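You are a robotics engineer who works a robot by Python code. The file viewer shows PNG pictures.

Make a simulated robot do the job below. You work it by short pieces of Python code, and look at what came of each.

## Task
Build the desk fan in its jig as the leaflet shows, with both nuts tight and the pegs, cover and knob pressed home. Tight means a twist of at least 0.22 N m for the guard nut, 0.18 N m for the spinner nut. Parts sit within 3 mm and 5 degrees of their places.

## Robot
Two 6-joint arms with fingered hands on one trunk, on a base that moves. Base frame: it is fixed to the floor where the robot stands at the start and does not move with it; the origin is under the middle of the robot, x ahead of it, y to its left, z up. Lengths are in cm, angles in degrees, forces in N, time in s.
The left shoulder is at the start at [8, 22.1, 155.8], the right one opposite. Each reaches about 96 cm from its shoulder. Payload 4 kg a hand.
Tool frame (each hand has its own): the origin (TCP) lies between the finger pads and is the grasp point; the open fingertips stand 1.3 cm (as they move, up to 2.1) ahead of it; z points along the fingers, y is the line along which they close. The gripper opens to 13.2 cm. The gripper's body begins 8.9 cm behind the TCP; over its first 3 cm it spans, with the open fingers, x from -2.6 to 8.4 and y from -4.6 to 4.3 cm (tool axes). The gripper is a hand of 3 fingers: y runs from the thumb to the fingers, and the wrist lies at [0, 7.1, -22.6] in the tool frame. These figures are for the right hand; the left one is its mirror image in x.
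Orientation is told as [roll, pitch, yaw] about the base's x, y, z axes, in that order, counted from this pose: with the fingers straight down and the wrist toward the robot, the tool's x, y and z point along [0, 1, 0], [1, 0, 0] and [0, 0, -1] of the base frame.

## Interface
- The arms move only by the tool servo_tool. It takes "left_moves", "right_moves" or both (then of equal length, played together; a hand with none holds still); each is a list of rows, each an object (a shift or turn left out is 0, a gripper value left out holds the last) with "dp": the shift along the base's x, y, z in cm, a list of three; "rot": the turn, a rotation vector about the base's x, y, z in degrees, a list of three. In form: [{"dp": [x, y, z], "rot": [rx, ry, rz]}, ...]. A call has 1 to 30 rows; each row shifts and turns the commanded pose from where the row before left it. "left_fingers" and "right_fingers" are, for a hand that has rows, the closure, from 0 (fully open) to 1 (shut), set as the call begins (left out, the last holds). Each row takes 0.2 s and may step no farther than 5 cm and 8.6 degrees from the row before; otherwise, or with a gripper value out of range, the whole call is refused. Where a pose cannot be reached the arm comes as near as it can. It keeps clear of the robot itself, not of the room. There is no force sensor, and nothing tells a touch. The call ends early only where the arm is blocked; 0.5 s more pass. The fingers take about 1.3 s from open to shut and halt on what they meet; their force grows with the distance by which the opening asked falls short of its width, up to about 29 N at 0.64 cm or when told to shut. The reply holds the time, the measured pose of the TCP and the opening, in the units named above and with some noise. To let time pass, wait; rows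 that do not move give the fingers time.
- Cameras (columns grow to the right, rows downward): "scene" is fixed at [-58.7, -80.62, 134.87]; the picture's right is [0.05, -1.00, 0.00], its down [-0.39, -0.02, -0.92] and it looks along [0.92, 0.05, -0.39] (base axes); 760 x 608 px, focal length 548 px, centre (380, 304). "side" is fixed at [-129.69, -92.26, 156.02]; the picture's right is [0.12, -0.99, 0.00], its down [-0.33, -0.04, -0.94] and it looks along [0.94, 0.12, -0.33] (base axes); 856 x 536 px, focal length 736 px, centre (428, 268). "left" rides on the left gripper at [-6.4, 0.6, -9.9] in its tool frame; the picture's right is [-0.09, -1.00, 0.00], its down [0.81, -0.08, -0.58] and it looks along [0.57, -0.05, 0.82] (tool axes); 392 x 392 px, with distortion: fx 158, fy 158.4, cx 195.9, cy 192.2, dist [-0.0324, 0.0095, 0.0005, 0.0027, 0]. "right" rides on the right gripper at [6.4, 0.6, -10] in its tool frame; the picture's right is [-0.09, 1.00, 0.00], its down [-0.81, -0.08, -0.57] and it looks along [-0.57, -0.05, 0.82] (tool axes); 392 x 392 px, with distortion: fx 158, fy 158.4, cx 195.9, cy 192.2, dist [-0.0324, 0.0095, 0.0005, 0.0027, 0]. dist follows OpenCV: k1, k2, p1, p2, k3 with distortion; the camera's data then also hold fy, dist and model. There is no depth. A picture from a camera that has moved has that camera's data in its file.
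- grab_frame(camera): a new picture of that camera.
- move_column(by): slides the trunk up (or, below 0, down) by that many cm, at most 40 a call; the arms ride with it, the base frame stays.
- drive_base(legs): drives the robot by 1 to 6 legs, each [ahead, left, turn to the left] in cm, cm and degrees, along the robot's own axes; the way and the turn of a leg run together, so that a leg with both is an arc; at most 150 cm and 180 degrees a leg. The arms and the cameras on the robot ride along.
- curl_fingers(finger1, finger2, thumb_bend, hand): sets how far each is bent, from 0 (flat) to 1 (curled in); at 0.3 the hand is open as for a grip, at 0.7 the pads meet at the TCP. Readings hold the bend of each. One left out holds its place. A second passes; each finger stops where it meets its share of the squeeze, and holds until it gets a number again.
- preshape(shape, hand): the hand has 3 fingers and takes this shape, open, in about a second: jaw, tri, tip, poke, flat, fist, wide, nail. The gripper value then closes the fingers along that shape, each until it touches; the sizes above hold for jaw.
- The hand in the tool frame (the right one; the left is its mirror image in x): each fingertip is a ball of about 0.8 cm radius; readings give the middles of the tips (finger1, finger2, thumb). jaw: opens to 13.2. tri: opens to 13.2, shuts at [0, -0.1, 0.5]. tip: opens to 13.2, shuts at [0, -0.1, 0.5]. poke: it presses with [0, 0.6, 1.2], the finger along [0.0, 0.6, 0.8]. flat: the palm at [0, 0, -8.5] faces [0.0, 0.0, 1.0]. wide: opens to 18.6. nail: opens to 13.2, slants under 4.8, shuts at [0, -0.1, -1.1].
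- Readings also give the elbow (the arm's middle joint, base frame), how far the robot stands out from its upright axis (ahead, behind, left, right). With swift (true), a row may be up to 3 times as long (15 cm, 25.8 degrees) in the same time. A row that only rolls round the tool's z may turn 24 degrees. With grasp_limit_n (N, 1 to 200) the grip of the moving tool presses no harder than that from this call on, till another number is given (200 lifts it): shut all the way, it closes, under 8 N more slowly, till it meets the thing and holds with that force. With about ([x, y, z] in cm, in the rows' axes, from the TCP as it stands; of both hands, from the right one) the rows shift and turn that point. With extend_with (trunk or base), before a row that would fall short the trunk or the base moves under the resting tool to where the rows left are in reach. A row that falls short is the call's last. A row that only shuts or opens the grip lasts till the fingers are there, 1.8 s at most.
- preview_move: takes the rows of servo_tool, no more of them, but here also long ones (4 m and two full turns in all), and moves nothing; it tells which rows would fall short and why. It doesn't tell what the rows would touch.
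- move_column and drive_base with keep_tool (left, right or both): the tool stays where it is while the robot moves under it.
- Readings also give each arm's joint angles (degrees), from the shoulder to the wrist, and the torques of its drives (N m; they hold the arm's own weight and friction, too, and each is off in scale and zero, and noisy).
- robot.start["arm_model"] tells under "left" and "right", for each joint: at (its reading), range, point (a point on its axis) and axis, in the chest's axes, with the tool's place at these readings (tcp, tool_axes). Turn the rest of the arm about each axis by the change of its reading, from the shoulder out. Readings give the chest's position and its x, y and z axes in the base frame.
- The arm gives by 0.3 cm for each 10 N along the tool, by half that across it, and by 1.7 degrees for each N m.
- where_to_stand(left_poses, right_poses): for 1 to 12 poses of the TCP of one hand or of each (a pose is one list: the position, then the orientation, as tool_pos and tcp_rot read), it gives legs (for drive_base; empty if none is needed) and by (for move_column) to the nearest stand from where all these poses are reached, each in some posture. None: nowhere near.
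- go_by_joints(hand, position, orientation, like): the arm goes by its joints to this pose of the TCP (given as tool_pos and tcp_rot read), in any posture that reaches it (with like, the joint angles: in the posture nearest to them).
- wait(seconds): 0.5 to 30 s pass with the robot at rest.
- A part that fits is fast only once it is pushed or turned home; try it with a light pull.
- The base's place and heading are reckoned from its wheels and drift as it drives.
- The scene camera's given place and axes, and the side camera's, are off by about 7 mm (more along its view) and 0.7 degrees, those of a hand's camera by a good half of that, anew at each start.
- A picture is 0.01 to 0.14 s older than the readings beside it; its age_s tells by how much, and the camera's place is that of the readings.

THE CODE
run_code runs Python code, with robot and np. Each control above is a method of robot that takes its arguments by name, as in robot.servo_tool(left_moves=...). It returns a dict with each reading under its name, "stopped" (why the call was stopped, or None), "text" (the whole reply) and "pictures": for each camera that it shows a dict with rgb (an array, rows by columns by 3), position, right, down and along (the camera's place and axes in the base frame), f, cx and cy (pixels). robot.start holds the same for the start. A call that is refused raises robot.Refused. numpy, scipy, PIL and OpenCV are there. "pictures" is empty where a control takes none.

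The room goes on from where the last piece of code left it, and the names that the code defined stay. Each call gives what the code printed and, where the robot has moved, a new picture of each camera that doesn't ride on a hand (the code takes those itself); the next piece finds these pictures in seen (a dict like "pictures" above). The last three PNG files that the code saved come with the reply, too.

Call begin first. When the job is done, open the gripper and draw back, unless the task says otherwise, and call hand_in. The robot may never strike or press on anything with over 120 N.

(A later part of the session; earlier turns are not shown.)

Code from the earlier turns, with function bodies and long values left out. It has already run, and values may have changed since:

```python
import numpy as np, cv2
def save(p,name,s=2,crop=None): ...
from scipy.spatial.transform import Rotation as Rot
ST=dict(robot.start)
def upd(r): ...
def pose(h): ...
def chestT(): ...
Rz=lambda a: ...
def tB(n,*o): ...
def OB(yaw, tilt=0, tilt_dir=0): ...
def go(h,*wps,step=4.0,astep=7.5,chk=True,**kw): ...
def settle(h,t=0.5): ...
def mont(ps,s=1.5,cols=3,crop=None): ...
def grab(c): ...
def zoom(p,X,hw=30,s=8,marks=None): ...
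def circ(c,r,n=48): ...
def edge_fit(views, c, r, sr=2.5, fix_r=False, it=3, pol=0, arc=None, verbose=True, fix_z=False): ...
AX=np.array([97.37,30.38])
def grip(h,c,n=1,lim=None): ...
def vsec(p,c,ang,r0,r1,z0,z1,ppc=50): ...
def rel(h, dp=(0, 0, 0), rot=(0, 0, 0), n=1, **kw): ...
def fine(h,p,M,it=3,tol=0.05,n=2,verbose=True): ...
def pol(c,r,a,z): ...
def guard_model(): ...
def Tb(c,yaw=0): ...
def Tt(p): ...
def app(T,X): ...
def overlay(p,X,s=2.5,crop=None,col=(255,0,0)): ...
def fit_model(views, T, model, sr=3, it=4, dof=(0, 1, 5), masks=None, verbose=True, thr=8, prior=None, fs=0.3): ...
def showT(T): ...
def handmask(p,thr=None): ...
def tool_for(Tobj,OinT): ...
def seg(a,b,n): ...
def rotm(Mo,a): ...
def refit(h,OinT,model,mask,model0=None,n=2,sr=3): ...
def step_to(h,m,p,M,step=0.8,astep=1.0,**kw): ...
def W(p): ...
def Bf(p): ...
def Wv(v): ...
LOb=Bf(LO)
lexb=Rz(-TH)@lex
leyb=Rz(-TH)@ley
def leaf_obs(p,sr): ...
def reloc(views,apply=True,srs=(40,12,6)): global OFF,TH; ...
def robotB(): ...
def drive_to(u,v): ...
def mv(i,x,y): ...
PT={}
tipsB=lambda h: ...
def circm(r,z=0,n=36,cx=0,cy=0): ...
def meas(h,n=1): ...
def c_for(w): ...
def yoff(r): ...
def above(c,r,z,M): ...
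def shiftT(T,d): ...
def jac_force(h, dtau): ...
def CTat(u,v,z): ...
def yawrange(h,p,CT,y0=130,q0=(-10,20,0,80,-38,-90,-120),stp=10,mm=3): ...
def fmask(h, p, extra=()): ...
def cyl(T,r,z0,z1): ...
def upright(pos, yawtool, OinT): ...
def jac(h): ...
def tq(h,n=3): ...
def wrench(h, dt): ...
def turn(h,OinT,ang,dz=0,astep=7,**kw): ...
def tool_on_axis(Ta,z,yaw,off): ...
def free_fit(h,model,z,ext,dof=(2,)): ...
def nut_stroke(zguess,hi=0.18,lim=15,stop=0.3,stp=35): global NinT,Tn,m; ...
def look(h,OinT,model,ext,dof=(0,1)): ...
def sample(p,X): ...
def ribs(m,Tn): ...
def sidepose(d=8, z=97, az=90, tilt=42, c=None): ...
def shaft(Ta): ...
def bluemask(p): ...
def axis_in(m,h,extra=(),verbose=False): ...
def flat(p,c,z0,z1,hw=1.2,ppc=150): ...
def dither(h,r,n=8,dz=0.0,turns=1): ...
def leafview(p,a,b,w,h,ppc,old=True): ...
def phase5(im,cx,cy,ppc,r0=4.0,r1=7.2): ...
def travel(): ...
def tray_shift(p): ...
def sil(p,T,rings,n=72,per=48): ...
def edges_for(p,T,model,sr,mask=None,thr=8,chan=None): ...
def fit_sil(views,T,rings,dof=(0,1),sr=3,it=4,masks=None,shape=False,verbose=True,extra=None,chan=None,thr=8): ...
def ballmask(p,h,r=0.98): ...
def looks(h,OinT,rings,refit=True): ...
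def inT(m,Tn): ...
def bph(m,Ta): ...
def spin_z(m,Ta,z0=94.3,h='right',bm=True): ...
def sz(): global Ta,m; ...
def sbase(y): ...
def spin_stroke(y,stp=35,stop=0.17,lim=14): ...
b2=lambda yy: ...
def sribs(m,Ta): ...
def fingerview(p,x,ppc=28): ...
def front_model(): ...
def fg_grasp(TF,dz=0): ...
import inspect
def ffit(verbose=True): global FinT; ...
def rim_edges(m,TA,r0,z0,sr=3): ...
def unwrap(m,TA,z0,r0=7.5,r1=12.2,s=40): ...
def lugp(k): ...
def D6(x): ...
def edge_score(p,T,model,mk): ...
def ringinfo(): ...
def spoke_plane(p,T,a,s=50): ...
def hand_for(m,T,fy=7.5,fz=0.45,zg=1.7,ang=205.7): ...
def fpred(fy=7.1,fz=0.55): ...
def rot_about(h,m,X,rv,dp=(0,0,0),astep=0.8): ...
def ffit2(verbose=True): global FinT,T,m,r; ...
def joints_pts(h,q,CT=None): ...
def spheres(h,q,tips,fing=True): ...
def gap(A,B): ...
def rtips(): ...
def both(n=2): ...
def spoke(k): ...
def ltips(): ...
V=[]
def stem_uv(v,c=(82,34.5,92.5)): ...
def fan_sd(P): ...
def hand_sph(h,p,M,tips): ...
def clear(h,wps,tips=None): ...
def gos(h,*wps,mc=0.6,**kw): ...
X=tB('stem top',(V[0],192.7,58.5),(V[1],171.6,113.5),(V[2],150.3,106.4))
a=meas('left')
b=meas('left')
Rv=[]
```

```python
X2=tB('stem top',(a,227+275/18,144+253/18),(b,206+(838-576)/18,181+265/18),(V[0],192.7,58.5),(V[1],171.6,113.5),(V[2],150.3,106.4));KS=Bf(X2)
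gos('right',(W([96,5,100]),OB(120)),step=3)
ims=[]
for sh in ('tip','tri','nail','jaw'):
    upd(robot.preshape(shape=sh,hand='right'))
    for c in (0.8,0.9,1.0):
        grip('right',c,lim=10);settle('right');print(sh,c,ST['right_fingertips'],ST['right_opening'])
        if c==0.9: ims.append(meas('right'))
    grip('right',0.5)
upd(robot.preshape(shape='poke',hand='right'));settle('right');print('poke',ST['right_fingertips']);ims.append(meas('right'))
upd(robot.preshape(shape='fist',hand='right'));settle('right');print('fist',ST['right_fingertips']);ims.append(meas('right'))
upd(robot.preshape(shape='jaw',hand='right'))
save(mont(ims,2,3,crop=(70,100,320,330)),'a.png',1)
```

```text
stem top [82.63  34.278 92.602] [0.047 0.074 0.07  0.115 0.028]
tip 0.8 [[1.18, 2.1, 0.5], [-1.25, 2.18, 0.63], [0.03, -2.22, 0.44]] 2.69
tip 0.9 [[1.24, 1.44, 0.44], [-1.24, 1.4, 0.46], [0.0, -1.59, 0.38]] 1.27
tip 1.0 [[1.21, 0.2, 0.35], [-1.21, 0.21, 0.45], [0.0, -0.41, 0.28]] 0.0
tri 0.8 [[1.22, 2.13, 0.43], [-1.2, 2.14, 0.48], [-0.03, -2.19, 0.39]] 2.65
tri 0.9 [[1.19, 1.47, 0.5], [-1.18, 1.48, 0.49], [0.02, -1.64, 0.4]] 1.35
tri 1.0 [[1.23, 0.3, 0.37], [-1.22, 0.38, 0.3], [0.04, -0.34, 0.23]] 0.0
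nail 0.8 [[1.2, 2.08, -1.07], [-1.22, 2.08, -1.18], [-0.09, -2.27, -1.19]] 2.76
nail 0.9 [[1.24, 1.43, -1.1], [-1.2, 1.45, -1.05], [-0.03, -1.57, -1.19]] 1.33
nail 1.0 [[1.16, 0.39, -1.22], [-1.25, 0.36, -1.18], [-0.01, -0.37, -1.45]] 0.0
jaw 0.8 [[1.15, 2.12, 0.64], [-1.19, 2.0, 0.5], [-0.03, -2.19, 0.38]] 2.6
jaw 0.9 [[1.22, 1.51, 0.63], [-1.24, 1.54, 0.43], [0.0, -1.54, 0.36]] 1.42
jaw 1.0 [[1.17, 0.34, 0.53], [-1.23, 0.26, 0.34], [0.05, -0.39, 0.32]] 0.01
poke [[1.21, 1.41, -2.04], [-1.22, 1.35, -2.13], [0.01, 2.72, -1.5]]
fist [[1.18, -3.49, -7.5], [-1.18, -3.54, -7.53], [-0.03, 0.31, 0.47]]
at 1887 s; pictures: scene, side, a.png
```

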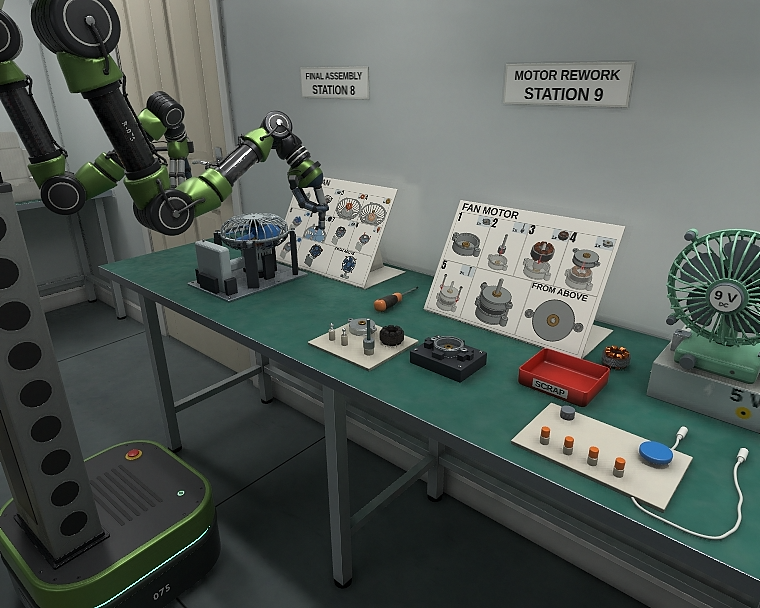

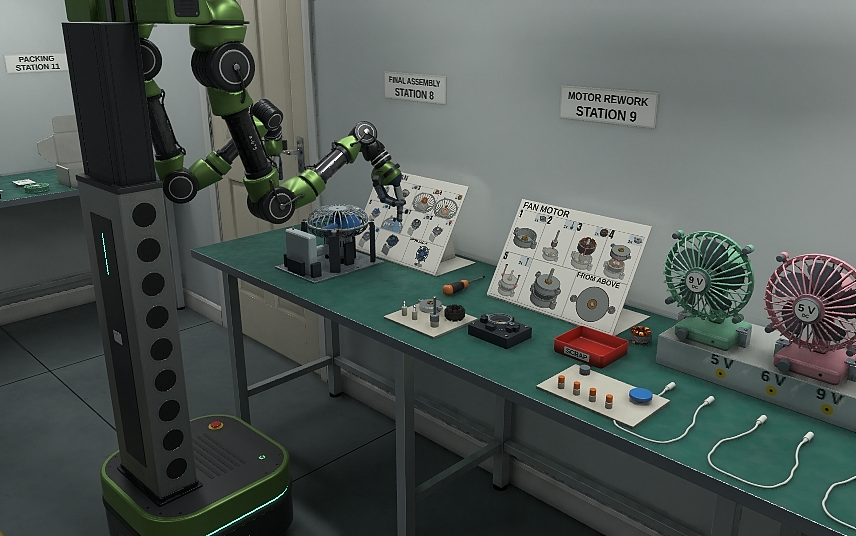

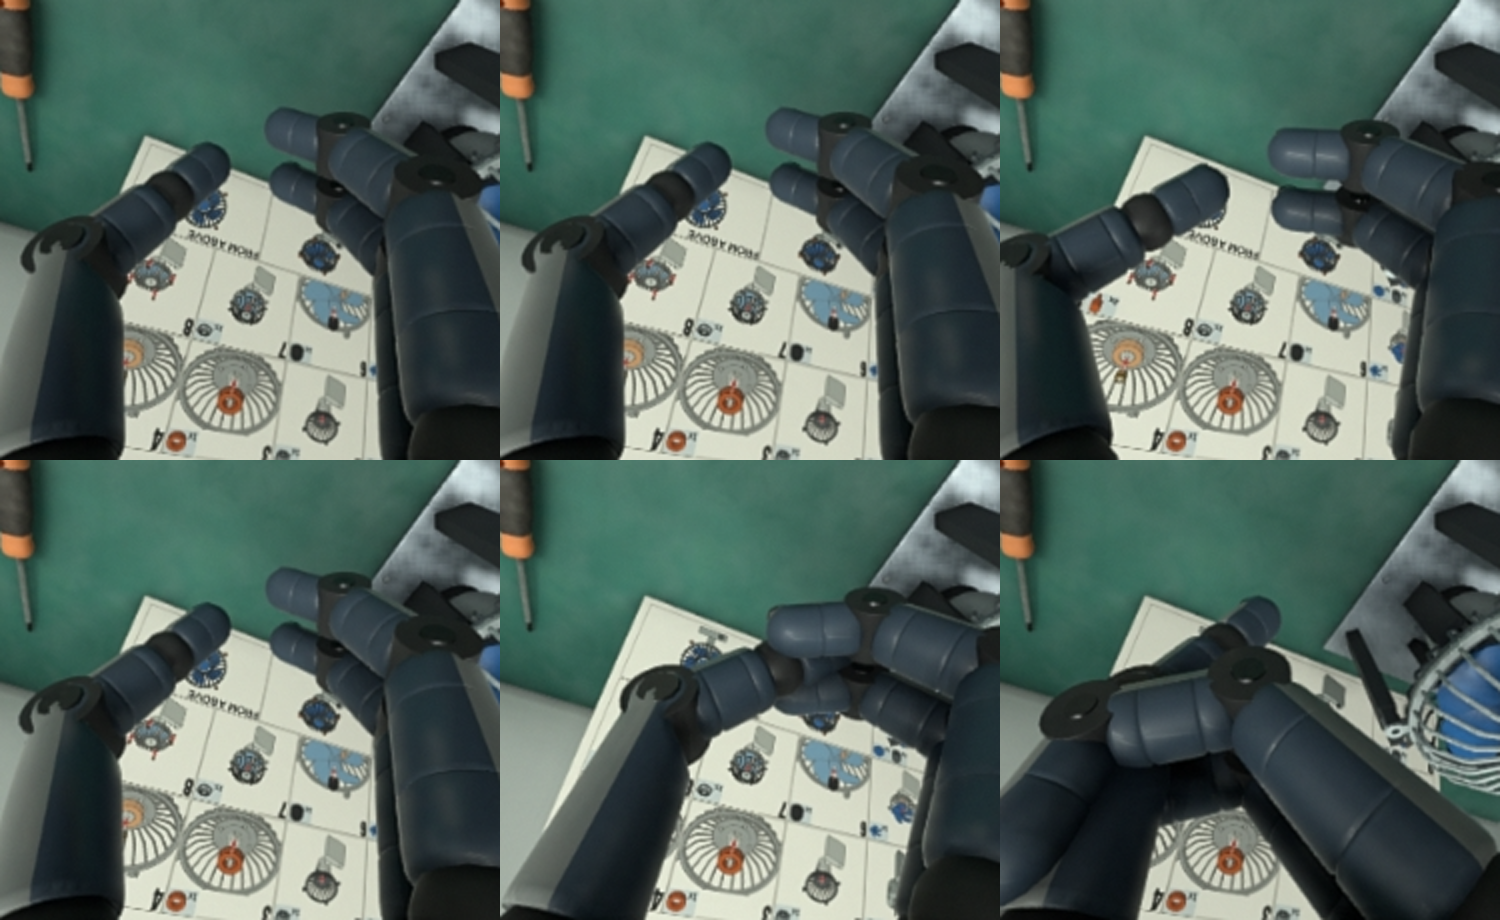

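```python
grip('right',0.0,lim=200)
travel();print(ST['chest position'],robotB())
(u0,v0),_=robotB();drive_to(34,v0);drive_to(34,-76);print(ST['chest position'])
go('right',(W([84,-88,100]),OB(115)),(W([84,-80,93]),OB(110)))
r=meas('right');DT=tray_shift(r)
save(mont([r],2.2,1),'a.png',1)
```

```text
[55.69, 2.41, 144.13] (array([42.169, 35.967]), np.float64(0.45754370843354053))
(array([34.085, 35.856]), np.float64(0.6575437084335363))
(array([ 33.286, -75.411]), np.float64(0.057543708433534846))
[-21.54, -78.31, 144.1]
tray shift [0.131 0.211 0.   ] 0.83
at 1906 s; pictures: scene, side, a.png
```

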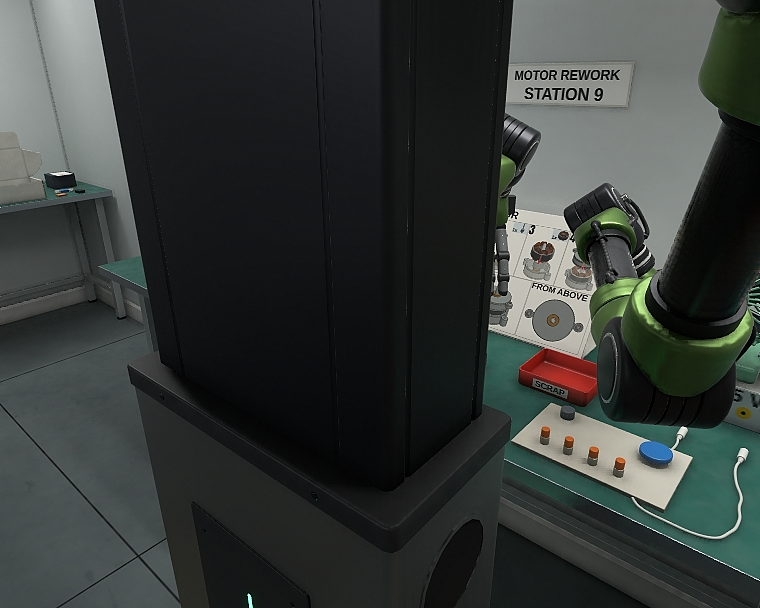

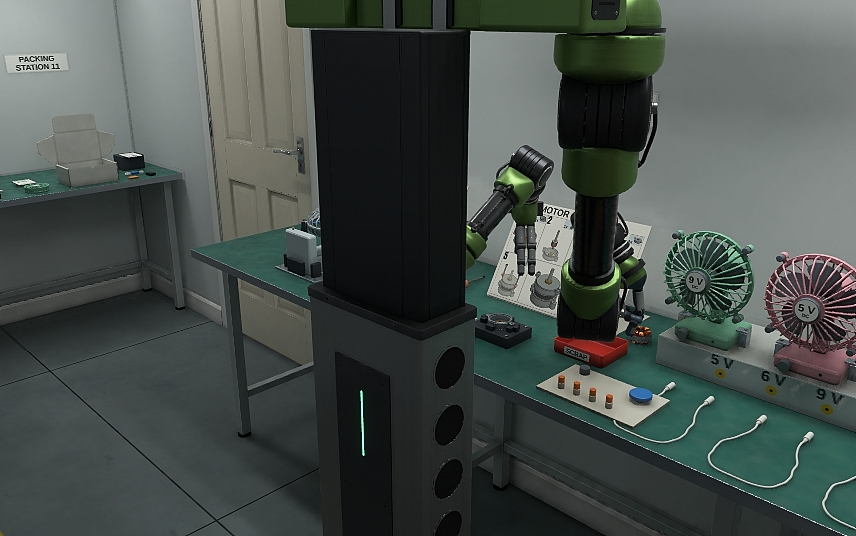

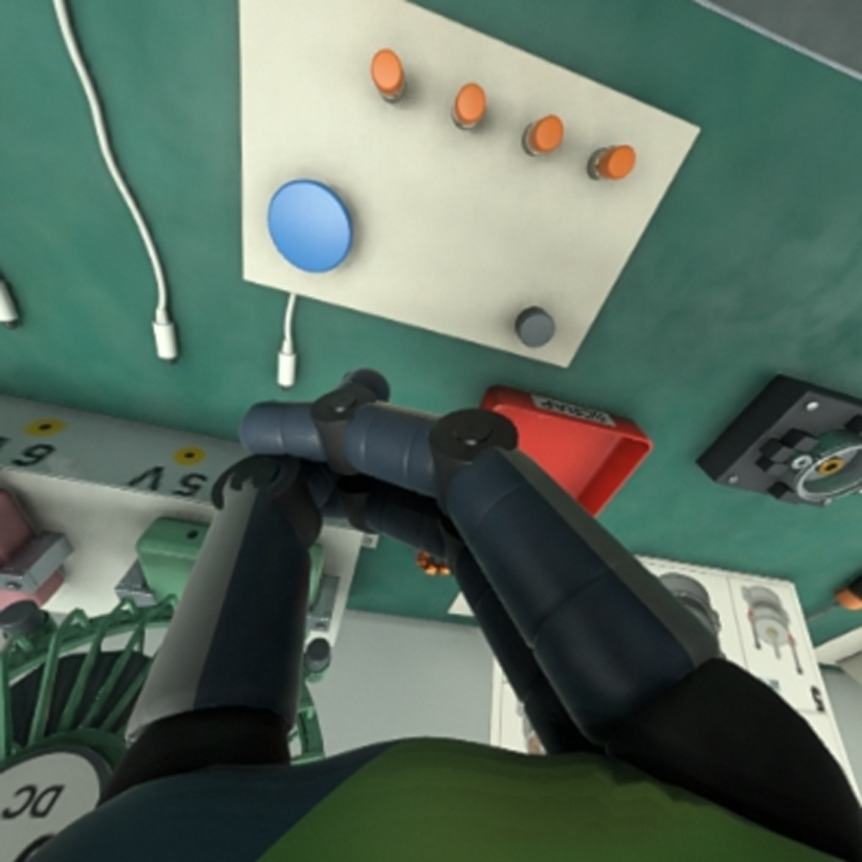

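```python
print(ST['right_fingertips'],ST['right_shape'],ST['right_bend'],ST['right_opening'],ST['right_joint angles'])
go('right',(W([80,-88,98]),OB(115)))
x=upd(robot.preshape(shape='jaw',hand='right'));settle('right',1.0);print(x['text'][:300]);print(ST['right_fingertips'],ST['right_shape'],ST['right_bend'])
r=meas('right');save(r,'a.png',2)
```

```text
[[1.22, -4.09, -2.32], [-1.21, -4.07, -2.34], [0.09, -2.3, 1.18]] jaw [0.94, 0.94, 0.7] 0.0 [-30.9, 15.0, 0.0, 92.9, -42.2, -110.4, -93.7]
t: 1910.0
left_tool_pos: [28.24, -93.29, 102.96]
left_tcp_rot: [0.1, 0.0, -175.2]
left_opening: 13.16
left_shape: jaw
left_bend: [0.3, 0.3, 0.3]
left_fingertips: [[-1.2, 7.34, 0.44], [1.16, 7.37, 0.5], [0.04, -7.57, 0.42]]
left_joint angles: [-11.6, 4.6, 0.0, 124.5, -32.9, -101.5, -139.0]
left_joint
[[1.17, -4.05, -2.27], [-1.23, -4.02, -2.18], [-0.02, -2.12, 1.16]] jaw [0.93, 0.93, 0.7]
at 1912 s; pictures: scene, side, a.png
```

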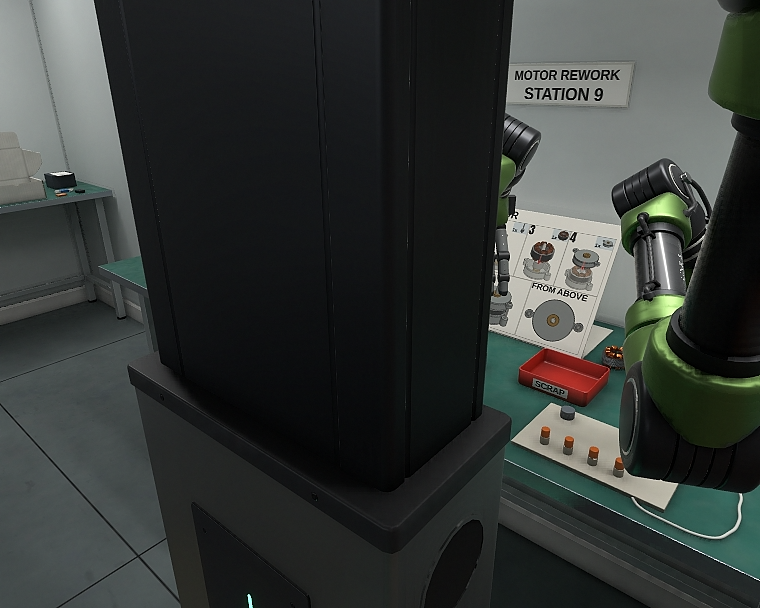

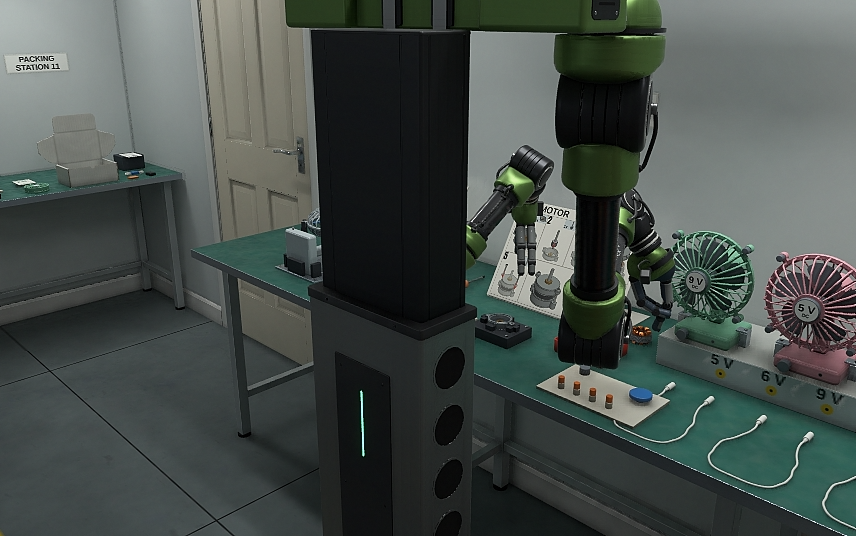

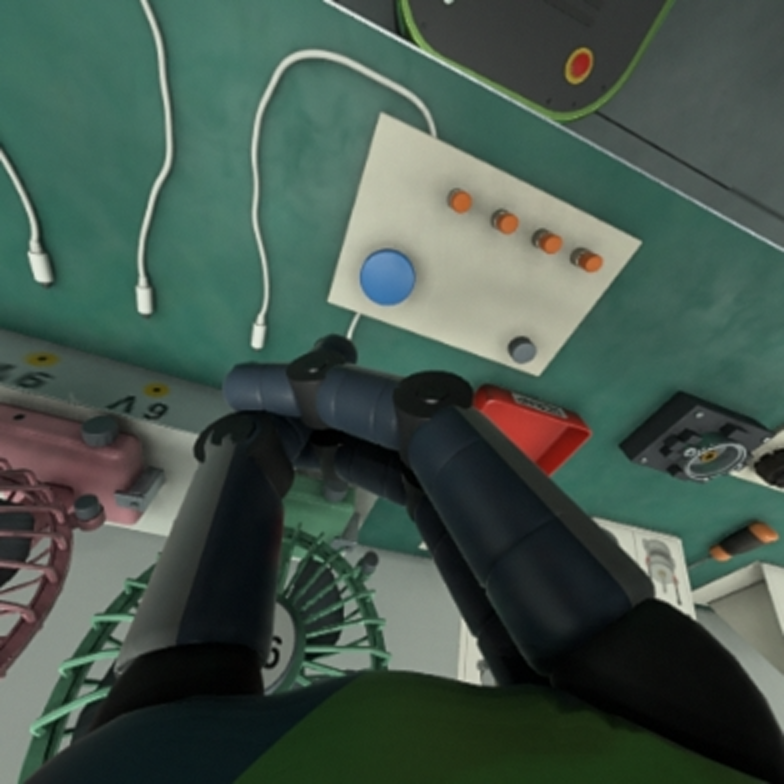

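```python
def fs(s=''): settle('right',0.7);print(s,ST['right_fingertips'],ST['right_shape'],ST['right_bend'])
upd(robot.preshape(shape='fist',hand='right'));fs('fist')
upd(robot.curl_fingers(thumb_bend=0.2,hand='right'));fs('thumb');fs()
if ST['right_fingertips'][2][1]<-6:
    upd(robot.curl_fingers(finger1=0.3,finger2=0.3,hand='right'));fs('fingers');fs()
    upd(robot.preshape(shape='jaw',hand='right'));fs('jaw')
r=meas('right');save(r,'a.png',2)
```

```text
fist [[1.27, -3.38, -7.5], [-1.23, -3.49, -7.54], [0.02, -0.04, 0.63]] fist [1.0, 1.0, 0.7]
thumb [[1.2, -3.58, -8.76], [-1.22, -3.69, -8.99], [-0.04, -8.37, 0.04]] fingers [1.0, 1.0, 0.19]
 [[1.2, -3.58, -8.76], [-1.22, -3.69, -8.99], [-0.04, -8.37, 0.04]] fingers [1.0, 1.0, 0.19]
fingers [[1.22, -4.01, -8.2], [-1.23, -4.17, -8.05], [-0.01, -8.16, 0.22]] fingers [1.0, 1.0, 0.19]
 [[1.22, -4.01, -8.2], [-1.23, -4.17, -8.05], [-0.01, -8.16, 0.22]] fingers [1.0, 1.0, 0.19]
jaw [[1.24, -4.45, -7.13], [-1.23, -4.67, -6.95], [-0.03, -6.18, 0.89]] jaw [1.0, 1.0, 0.3]
at 1924 s; pictures: scene, side, a.png
```

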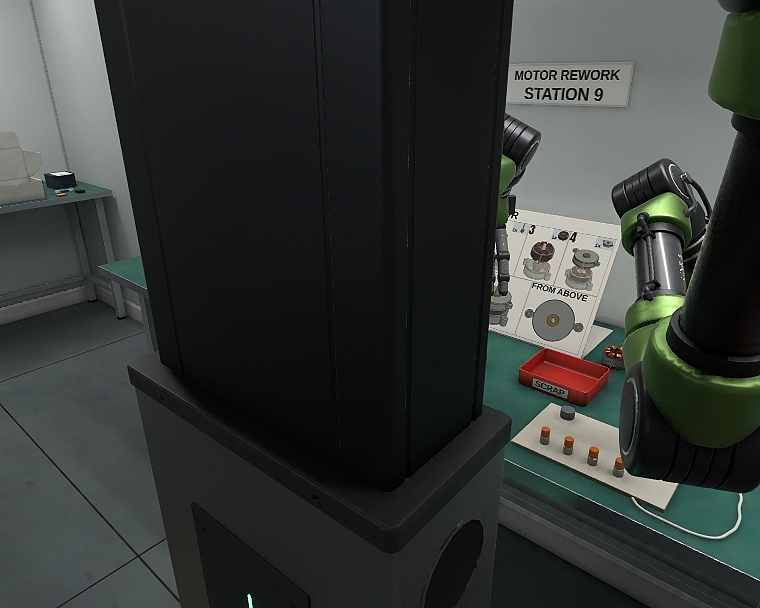

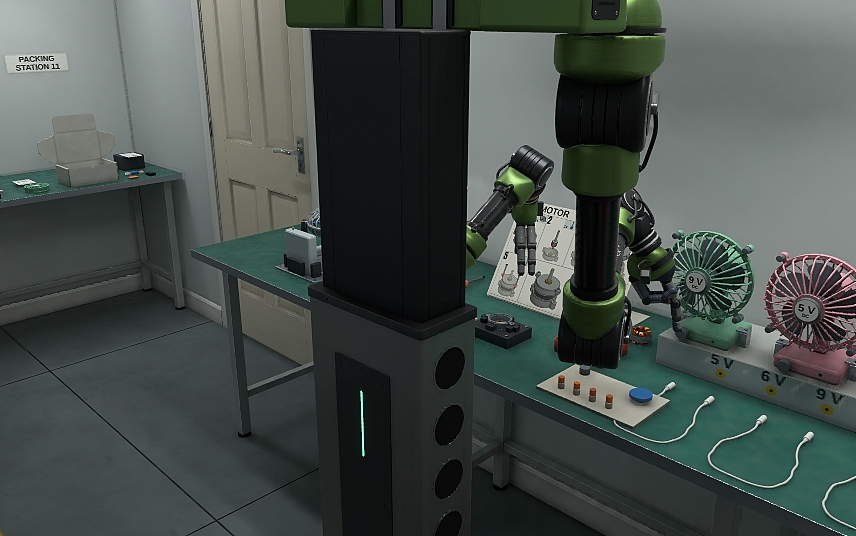

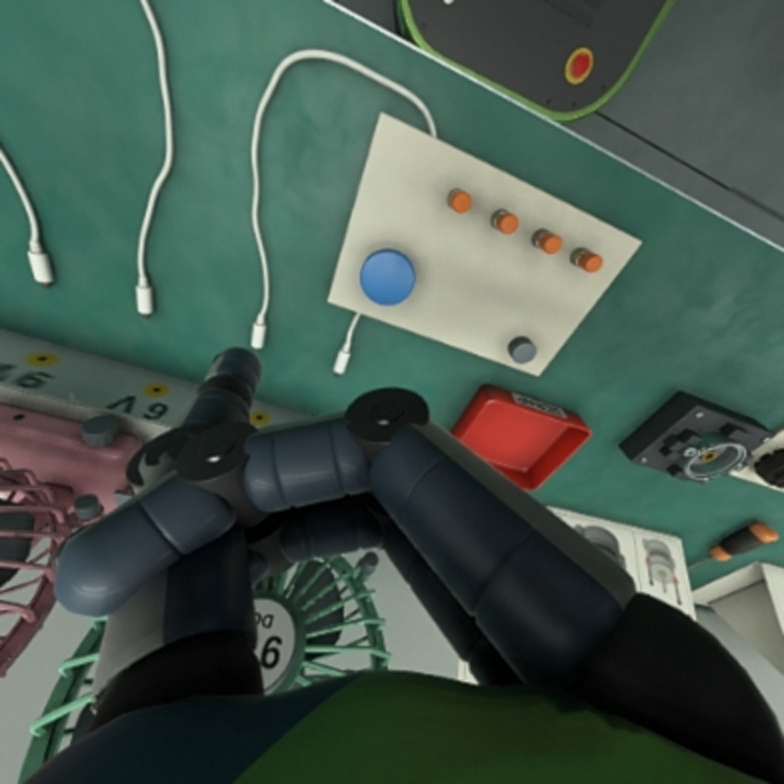

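```python
upd(robot.preshape(shape='wide',hand='right'));fs('wide')
for i in range(3):
    grip('right',0.0,n=5,lim=200);fs(i)
    if ST['right_fingertips'][0][1]>5: break
r=meas('right');save(r,'a.png',2)
```

```text
wide [[1.18, -4.91, -7.5], [-1.25, -5.13, -7.31], [0.03, -8.16, 0.05]] wide [1.0, 1.0, 0.23]
0 [[1.18, -4.91, -7.5], [-1.25, -5.13, -7.31], [0.03, -8.16, 0.05]] wide [1.0, 1.0, 0.23]
1 [[1.18, -4.91, -7.5], [-1.25, -5.13, -7.31], [0.03, -8.16, 0.05]] wide [1.0, 1.0, 0.23]
2 [[1.18, -4.91, -7.5], [-1.25, -5.13, -7.31], [0.03, -8.16, 0.05]] wide [1.0, 1.0, 0.23]
at 1934 s; pictures: scene, side, a.png
```

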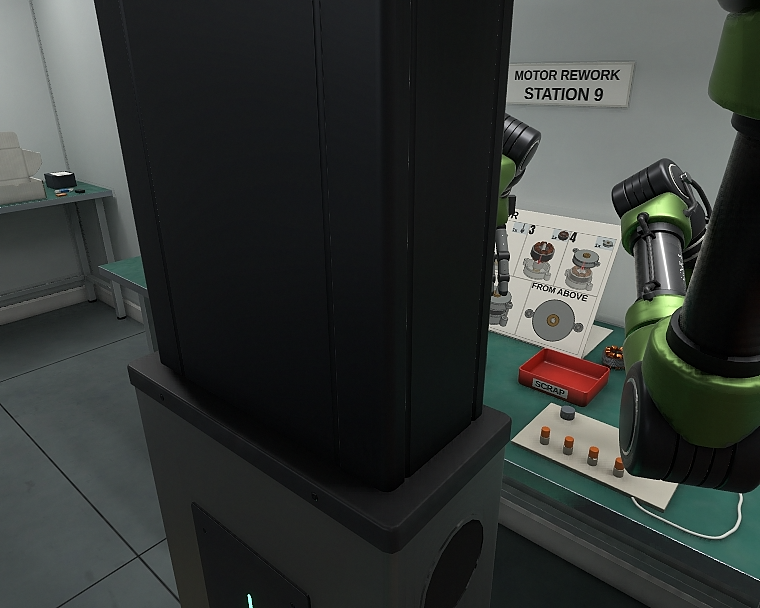

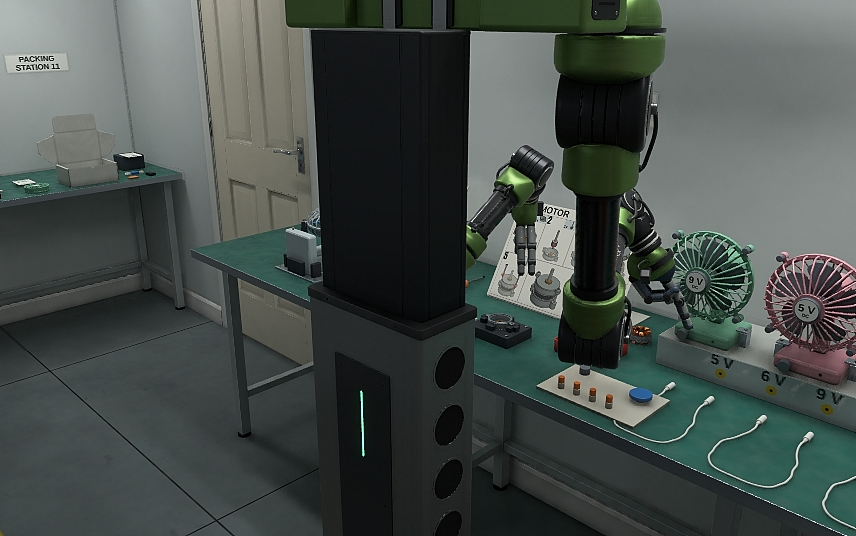

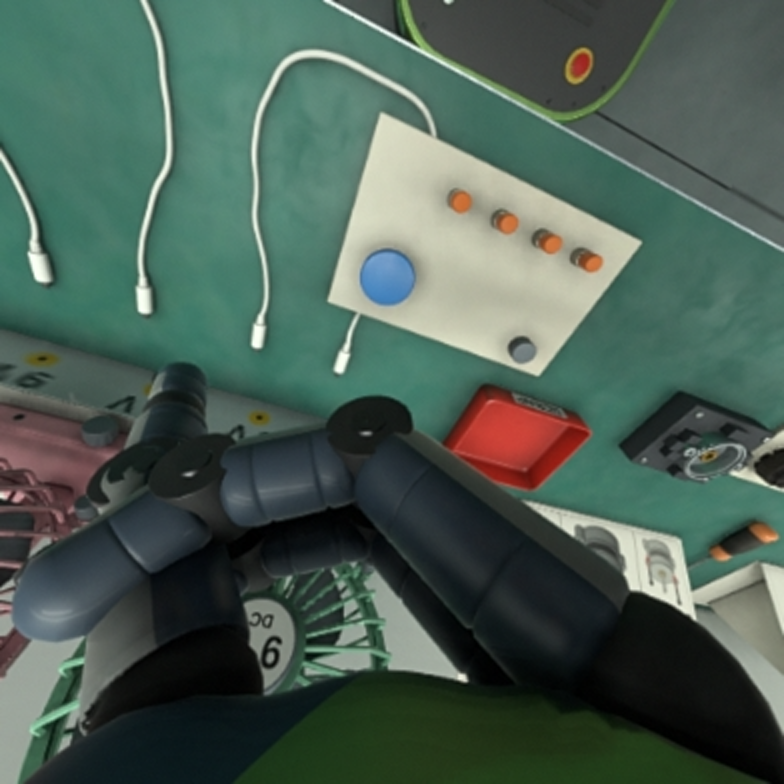

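```python
ims=[]
upd(robot.curl_fingers(thumb_bend=0.7,hand='right'));fs('thumb .7');ims.append(meas('right'))
upd(robot.curl_fingers(finger1=0.85,finger2=0.85,hand='right'));fs('f .85');ims.append(meas('right'))
upd(robot.curl_fingers(thumb_bend=1.0,hand='right'));fs('thumb 1');ims.append(meas('right'))
upd(robot.curl_fingers(finger1=0.3,finger2=0.3,hand='right'));fs('f .3');fs();ims.append(meas('right'))
save(mont(ims,2,2,crop=(20,100,340,360)),'a.png',1)
```

```text
thumb .7 [[1.18, 9.84, -1.04], [-1.29, 9.86, -1.01], [0.01, -0.94, 0.41]] fingers [0.06, 0.06, 0.7]
f .85 [[1.18, -0.52, -0.41], [-1.14, -0.49, -0.32], [0.0, -1.19, 0.43]] fingers [0.77, 0.77, 0.7]
thumb 1 [[1.22, -0.76, -1.14], [-1.16, -0.65, -1.23], [-0.05, 0.96, -1.01]] fingers [0.81, 0.81, 0.89]
f .3 [[1.21, 4.48, 0.49], [-1.22, 4.54, 0.52], [0.0, 2.75, -2.59]] fingers [0.47, 0.47, 1.0]
 [[1.13, 6.18, 0.8], [-1.22, 6.27, 0.69], [0.0, 2.75, -2.59]] fingers [0.37, 0.36, 1.0]
at 1947 s; pictures: scene, side, a.png
```

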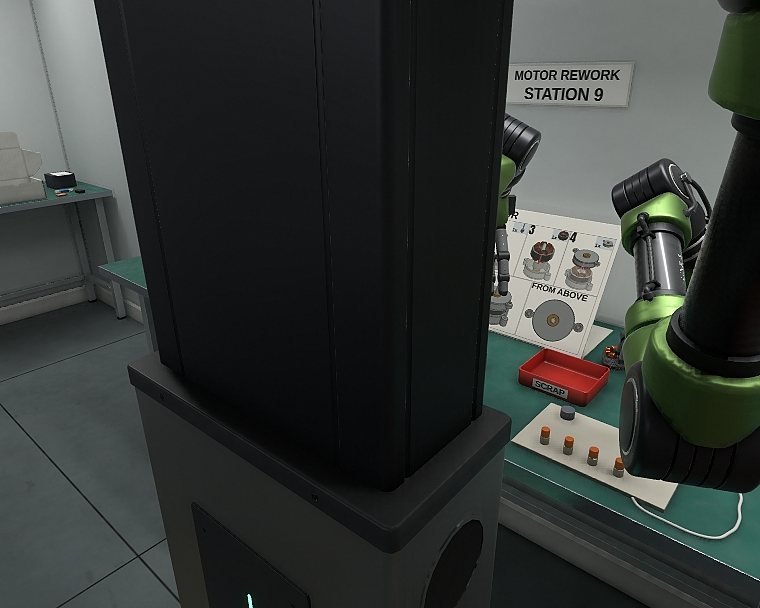

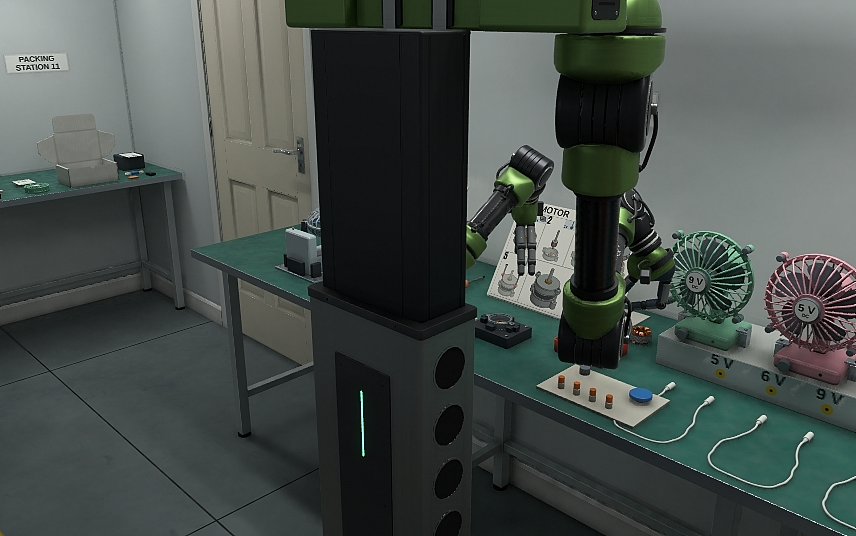

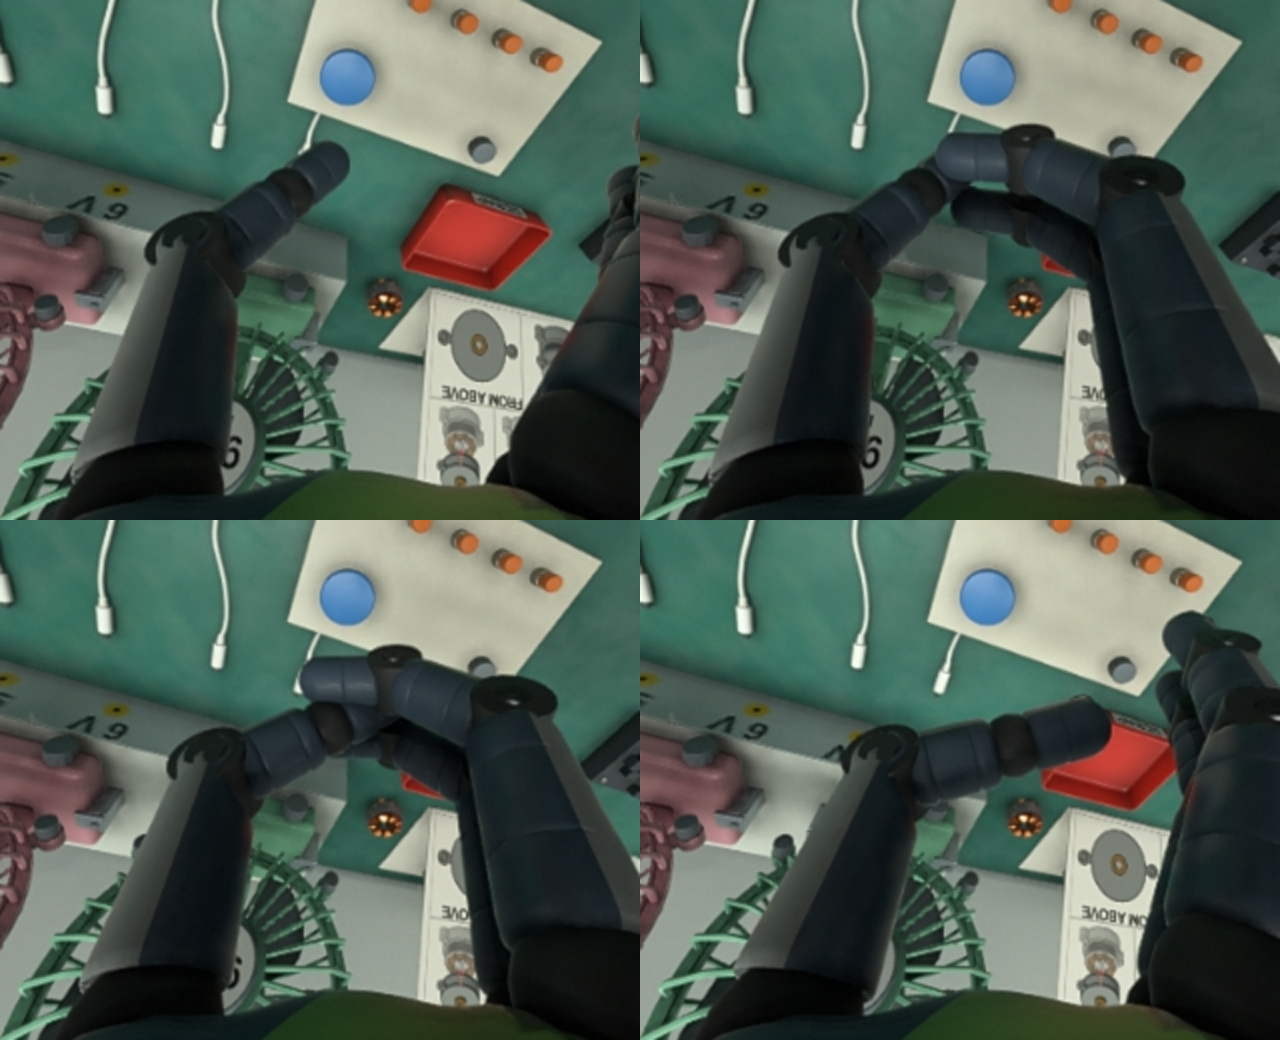

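```python
upd(robot.preshape(shape='jaw',hand='right'));fs('jaw');grip('right',0.75);fs('0.75')
print(yawrange('right',W([74.8,-84,81.8]),chestT(),120),yawrange('left',W([74.8,-73,81.8]),chestT(),-135))
PV=[]
for c,yaw,tl,td in (([77,-83,87],120,0,0),([74,-88,85],150,0,0),([70.5,-82,84],110,30,20)):
    go('right',(W(c),OB(yaw,tl,td)),step=3);PV.append(meas('right'))
pc=[PT['peg%d'%k][:3]+DT for k in range(4)]
save(np.vstack([np.hstack([zoom(v,W(c-[0,0,0.9]),22,7) for c in pc]) for v in PV]),'a.png',1)
```

```text
jaw [[1.21, 7.41, 0.5], [-1.22, 7.43, 0.53], [0.03, -7.53, 0.4]] jaw [0.3, 0.3, 0.3]
0.75 [[1.14, 2.41, 0.51], [-1.22, 2.49, 0.44], [-0.04, -2.44, 0.41]] jaw [0.6, 0.6, 0.6]
[190, 90] None
at 1958 s; pictures: scene, side, a.png
```

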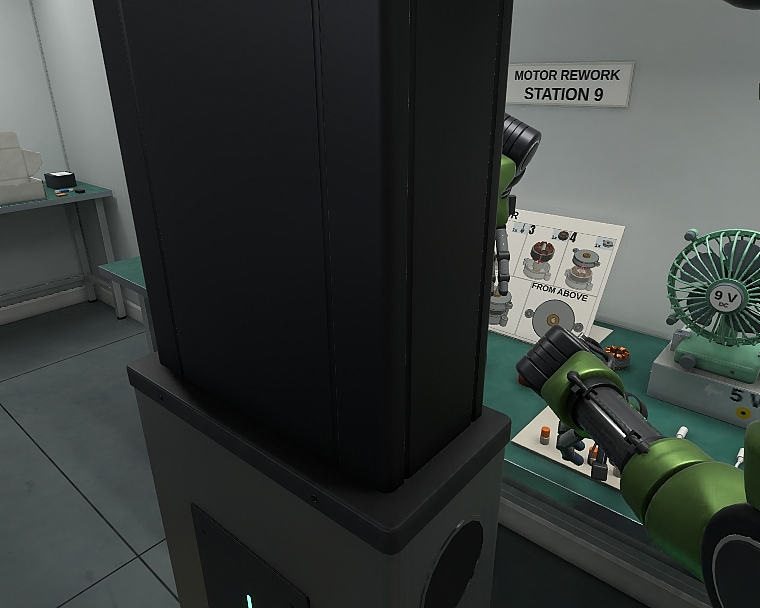

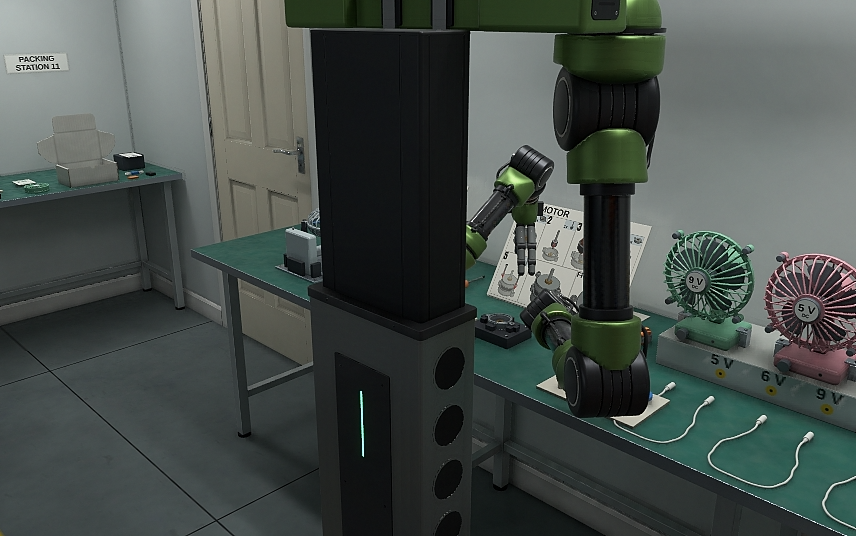

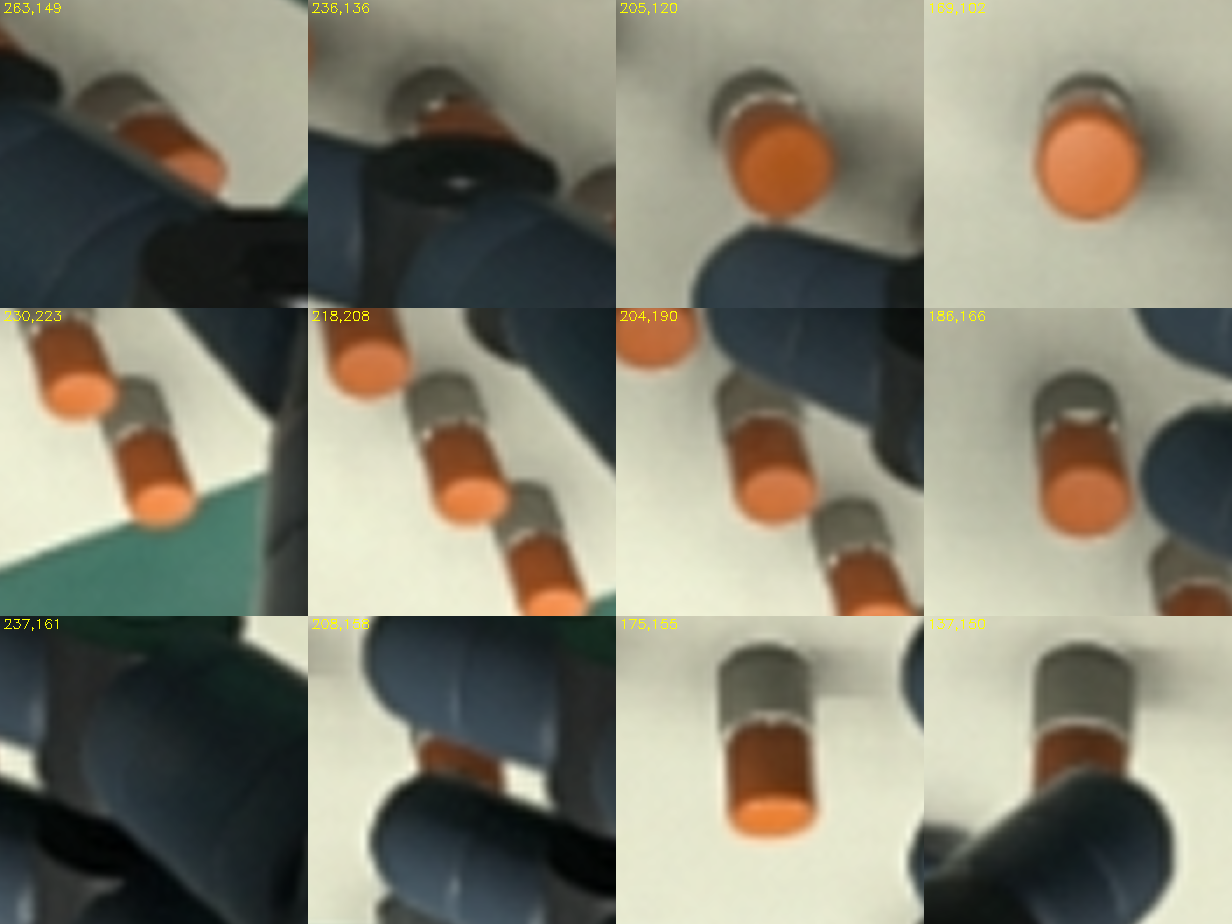

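```python
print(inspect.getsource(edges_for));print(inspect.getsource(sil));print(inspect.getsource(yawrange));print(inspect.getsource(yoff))
def orange(p):
    g=cv2.GaussianBlur(p['rgb'].astype('f4'),(0,0),0.5);return (g[...,0]-g[...,1])/(g.sum(2)+30)
def fingermask(p):
    g=cv2.GaussianBlur(p['rgb'].astype('f4'),(0,0),0.7);return cv2.dilate(((g[...,2]>=g[...,0]-2)&(g.sum(2)<330)).astype('u1'),np.ones((5,5),'u1'))>0
for k,vs in ((3,[0,1]),(2,[0,1,2])):
    Tp,rg=fit_sil([PV[i] for i in vs],Tb(pc[k]),[(0.65,0),(0.65,-1.35)],dof=(0,1,2),shape=True,sr=2,masks=[fingermask(PV[i]) for i in vs]);
save(np.hstack([zoom(v,Tp[:3,3]-[0,0,0.9],18,11,app(Tp,sil(v,Tp,rg))) for v in PV]),'a.png',1)
```

```text
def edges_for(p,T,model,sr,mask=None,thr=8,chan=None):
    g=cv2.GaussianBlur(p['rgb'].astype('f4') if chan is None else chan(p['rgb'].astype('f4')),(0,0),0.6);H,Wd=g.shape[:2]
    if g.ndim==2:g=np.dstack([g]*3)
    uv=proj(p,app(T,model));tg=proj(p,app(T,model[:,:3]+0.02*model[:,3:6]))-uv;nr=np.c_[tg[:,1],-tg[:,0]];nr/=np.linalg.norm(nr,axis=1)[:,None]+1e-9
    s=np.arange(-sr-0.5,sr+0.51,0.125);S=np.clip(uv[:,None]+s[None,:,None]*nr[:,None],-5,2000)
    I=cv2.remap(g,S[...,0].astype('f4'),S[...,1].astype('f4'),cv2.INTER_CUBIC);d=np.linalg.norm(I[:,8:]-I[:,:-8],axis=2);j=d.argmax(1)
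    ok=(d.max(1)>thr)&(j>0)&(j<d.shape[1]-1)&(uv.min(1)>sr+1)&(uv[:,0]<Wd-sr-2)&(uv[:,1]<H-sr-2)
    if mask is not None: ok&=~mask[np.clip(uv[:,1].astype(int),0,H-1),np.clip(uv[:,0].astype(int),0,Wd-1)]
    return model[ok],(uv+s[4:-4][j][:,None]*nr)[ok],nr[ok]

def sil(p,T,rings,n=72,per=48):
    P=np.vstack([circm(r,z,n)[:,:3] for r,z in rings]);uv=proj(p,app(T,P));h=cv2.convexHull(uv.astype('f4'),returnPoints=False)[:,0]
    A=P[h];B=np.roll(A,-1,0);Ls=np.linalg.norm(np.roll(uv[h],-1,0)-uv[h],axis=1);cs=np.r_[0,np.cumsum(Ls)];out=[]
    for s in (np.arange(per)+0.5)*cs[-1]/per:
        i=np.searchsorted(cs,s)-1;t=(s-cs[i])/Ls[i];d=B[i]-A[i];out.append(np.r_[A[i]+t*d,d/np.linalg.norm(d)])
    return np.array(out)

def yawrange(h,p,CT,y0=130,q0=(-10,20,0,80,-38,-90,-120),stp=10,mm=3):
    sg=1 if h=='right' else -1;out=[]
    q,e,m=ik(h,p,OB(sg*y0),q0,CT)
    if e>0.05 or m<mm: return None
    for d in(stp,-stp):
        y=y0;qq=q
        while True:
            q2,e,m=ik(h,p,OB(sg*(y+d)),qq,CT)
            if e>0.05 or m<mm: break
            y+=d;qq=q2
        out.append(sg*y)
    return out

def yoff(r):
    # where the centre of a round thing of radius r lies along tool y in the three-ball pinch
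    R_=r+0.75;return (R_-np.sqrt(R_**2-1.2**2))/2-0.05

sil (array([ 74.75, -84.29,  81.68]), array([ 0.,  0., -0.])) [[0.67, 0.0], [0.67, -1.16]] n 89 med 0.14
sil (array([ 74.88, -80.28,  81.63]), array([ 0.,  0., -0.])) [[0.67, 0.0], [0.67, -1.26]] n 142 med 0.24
at 1958 s; pictures: a.png
```

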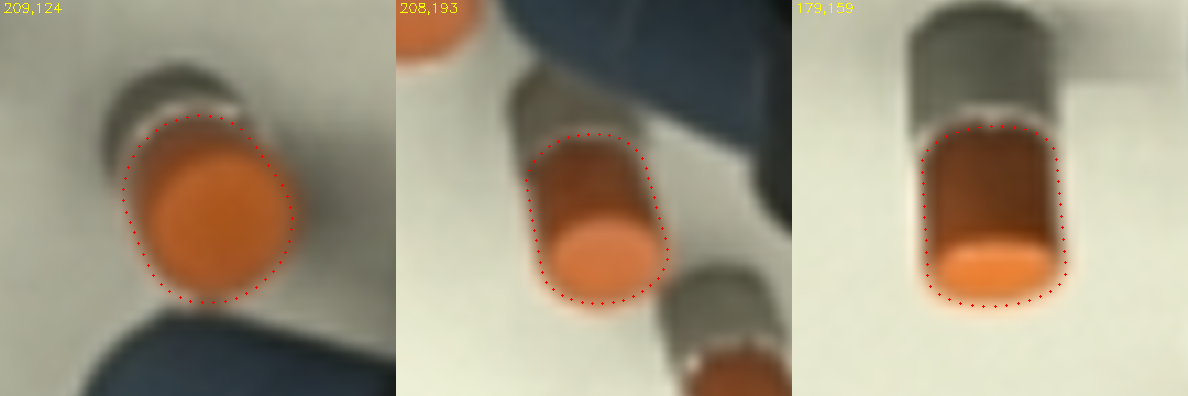

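```python
PEG=[(0.665,0),(0.665,-1.27)]
def pegfit(v,T0,dof=(0,1),sr=2.5,verbose=True,rings=PEG): return fit_sil([v],T0,rings,dof=dof,sr=sr,masks=[fingermask(v)],verbose=verbose)
def pick_peg(h,c,yaw,close=True):
    M=OB(yaw);grip(h,c_for(2.7))
    go(h,(above(c,0.665,86,M),M),(above(c,0.665,84,M),M),step=3)
    v=meas(h);Tp=pegfit(v,Tb([c[0],c[1],81.65]),sr=5);c=Bf(Tp[:3,3])
    step_to(h,v,above(c,0.665,82.6,M),M);v=meas(h);Tp=pegfit(v,Tp);c=Bf(Tp[:3,3]);print(inT(v,Tp)[:3,3].round(2))
    step_to(h,v,above(c,0.665,81.6,M),M);v=meas(h);Tp=pegfit(v,Tp);print(inT(v,Tp)[:3,3].round(2))
    return v,Tp
go('right',(W([72,-84,88]),OB(120)),step=3)
v,Tp=pick_peg('right',[74.75,-84.29],134)
grip('right',1.0,n=2,lim=6);settle('right',1.5);v2=meas('right');print(ST['right_fingertips'])
Tp2=pegfit(v2,Tp);print(inT(v2,Tp2)[:3,3].round(2))
save(np.hstack([zoom(x,Tp[:3,3]-[0,0,0.5],35,8,app(t,sil(x,t,PEG))) for x,t in((v,Tp),(v2,Tp2))]),'a.png',1)
```

```text
sil (array([ 74.8 , -84.27,  81.65]), array([ 0.,  0., -0.]))  n 50 med 0.16
sil (array([ 74.78, -84.26,  81.65]), array([ 0.,  0., -0.]))  n 48 med 0.28
[0.06 0.25 1.  ]
sil (array([ 74.76, -84.25,  81.65]), array([ 0.,  0., -0.]))  n 47 med 0.16
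[ 0.01  0.33 -0.14]
[[1.25, 0.97, 0.52], [-1.13, 0.9, 0.46], [-0.04, -0.98, 0.44]]
sil (array([ 74.71, -84.12,  81.65]), array([ 0.,  0., -0.]))  n 24 med 0.12
[-0.05  0.46 -0.15]
at 1968 s; pictures: scene, side, a.png
```

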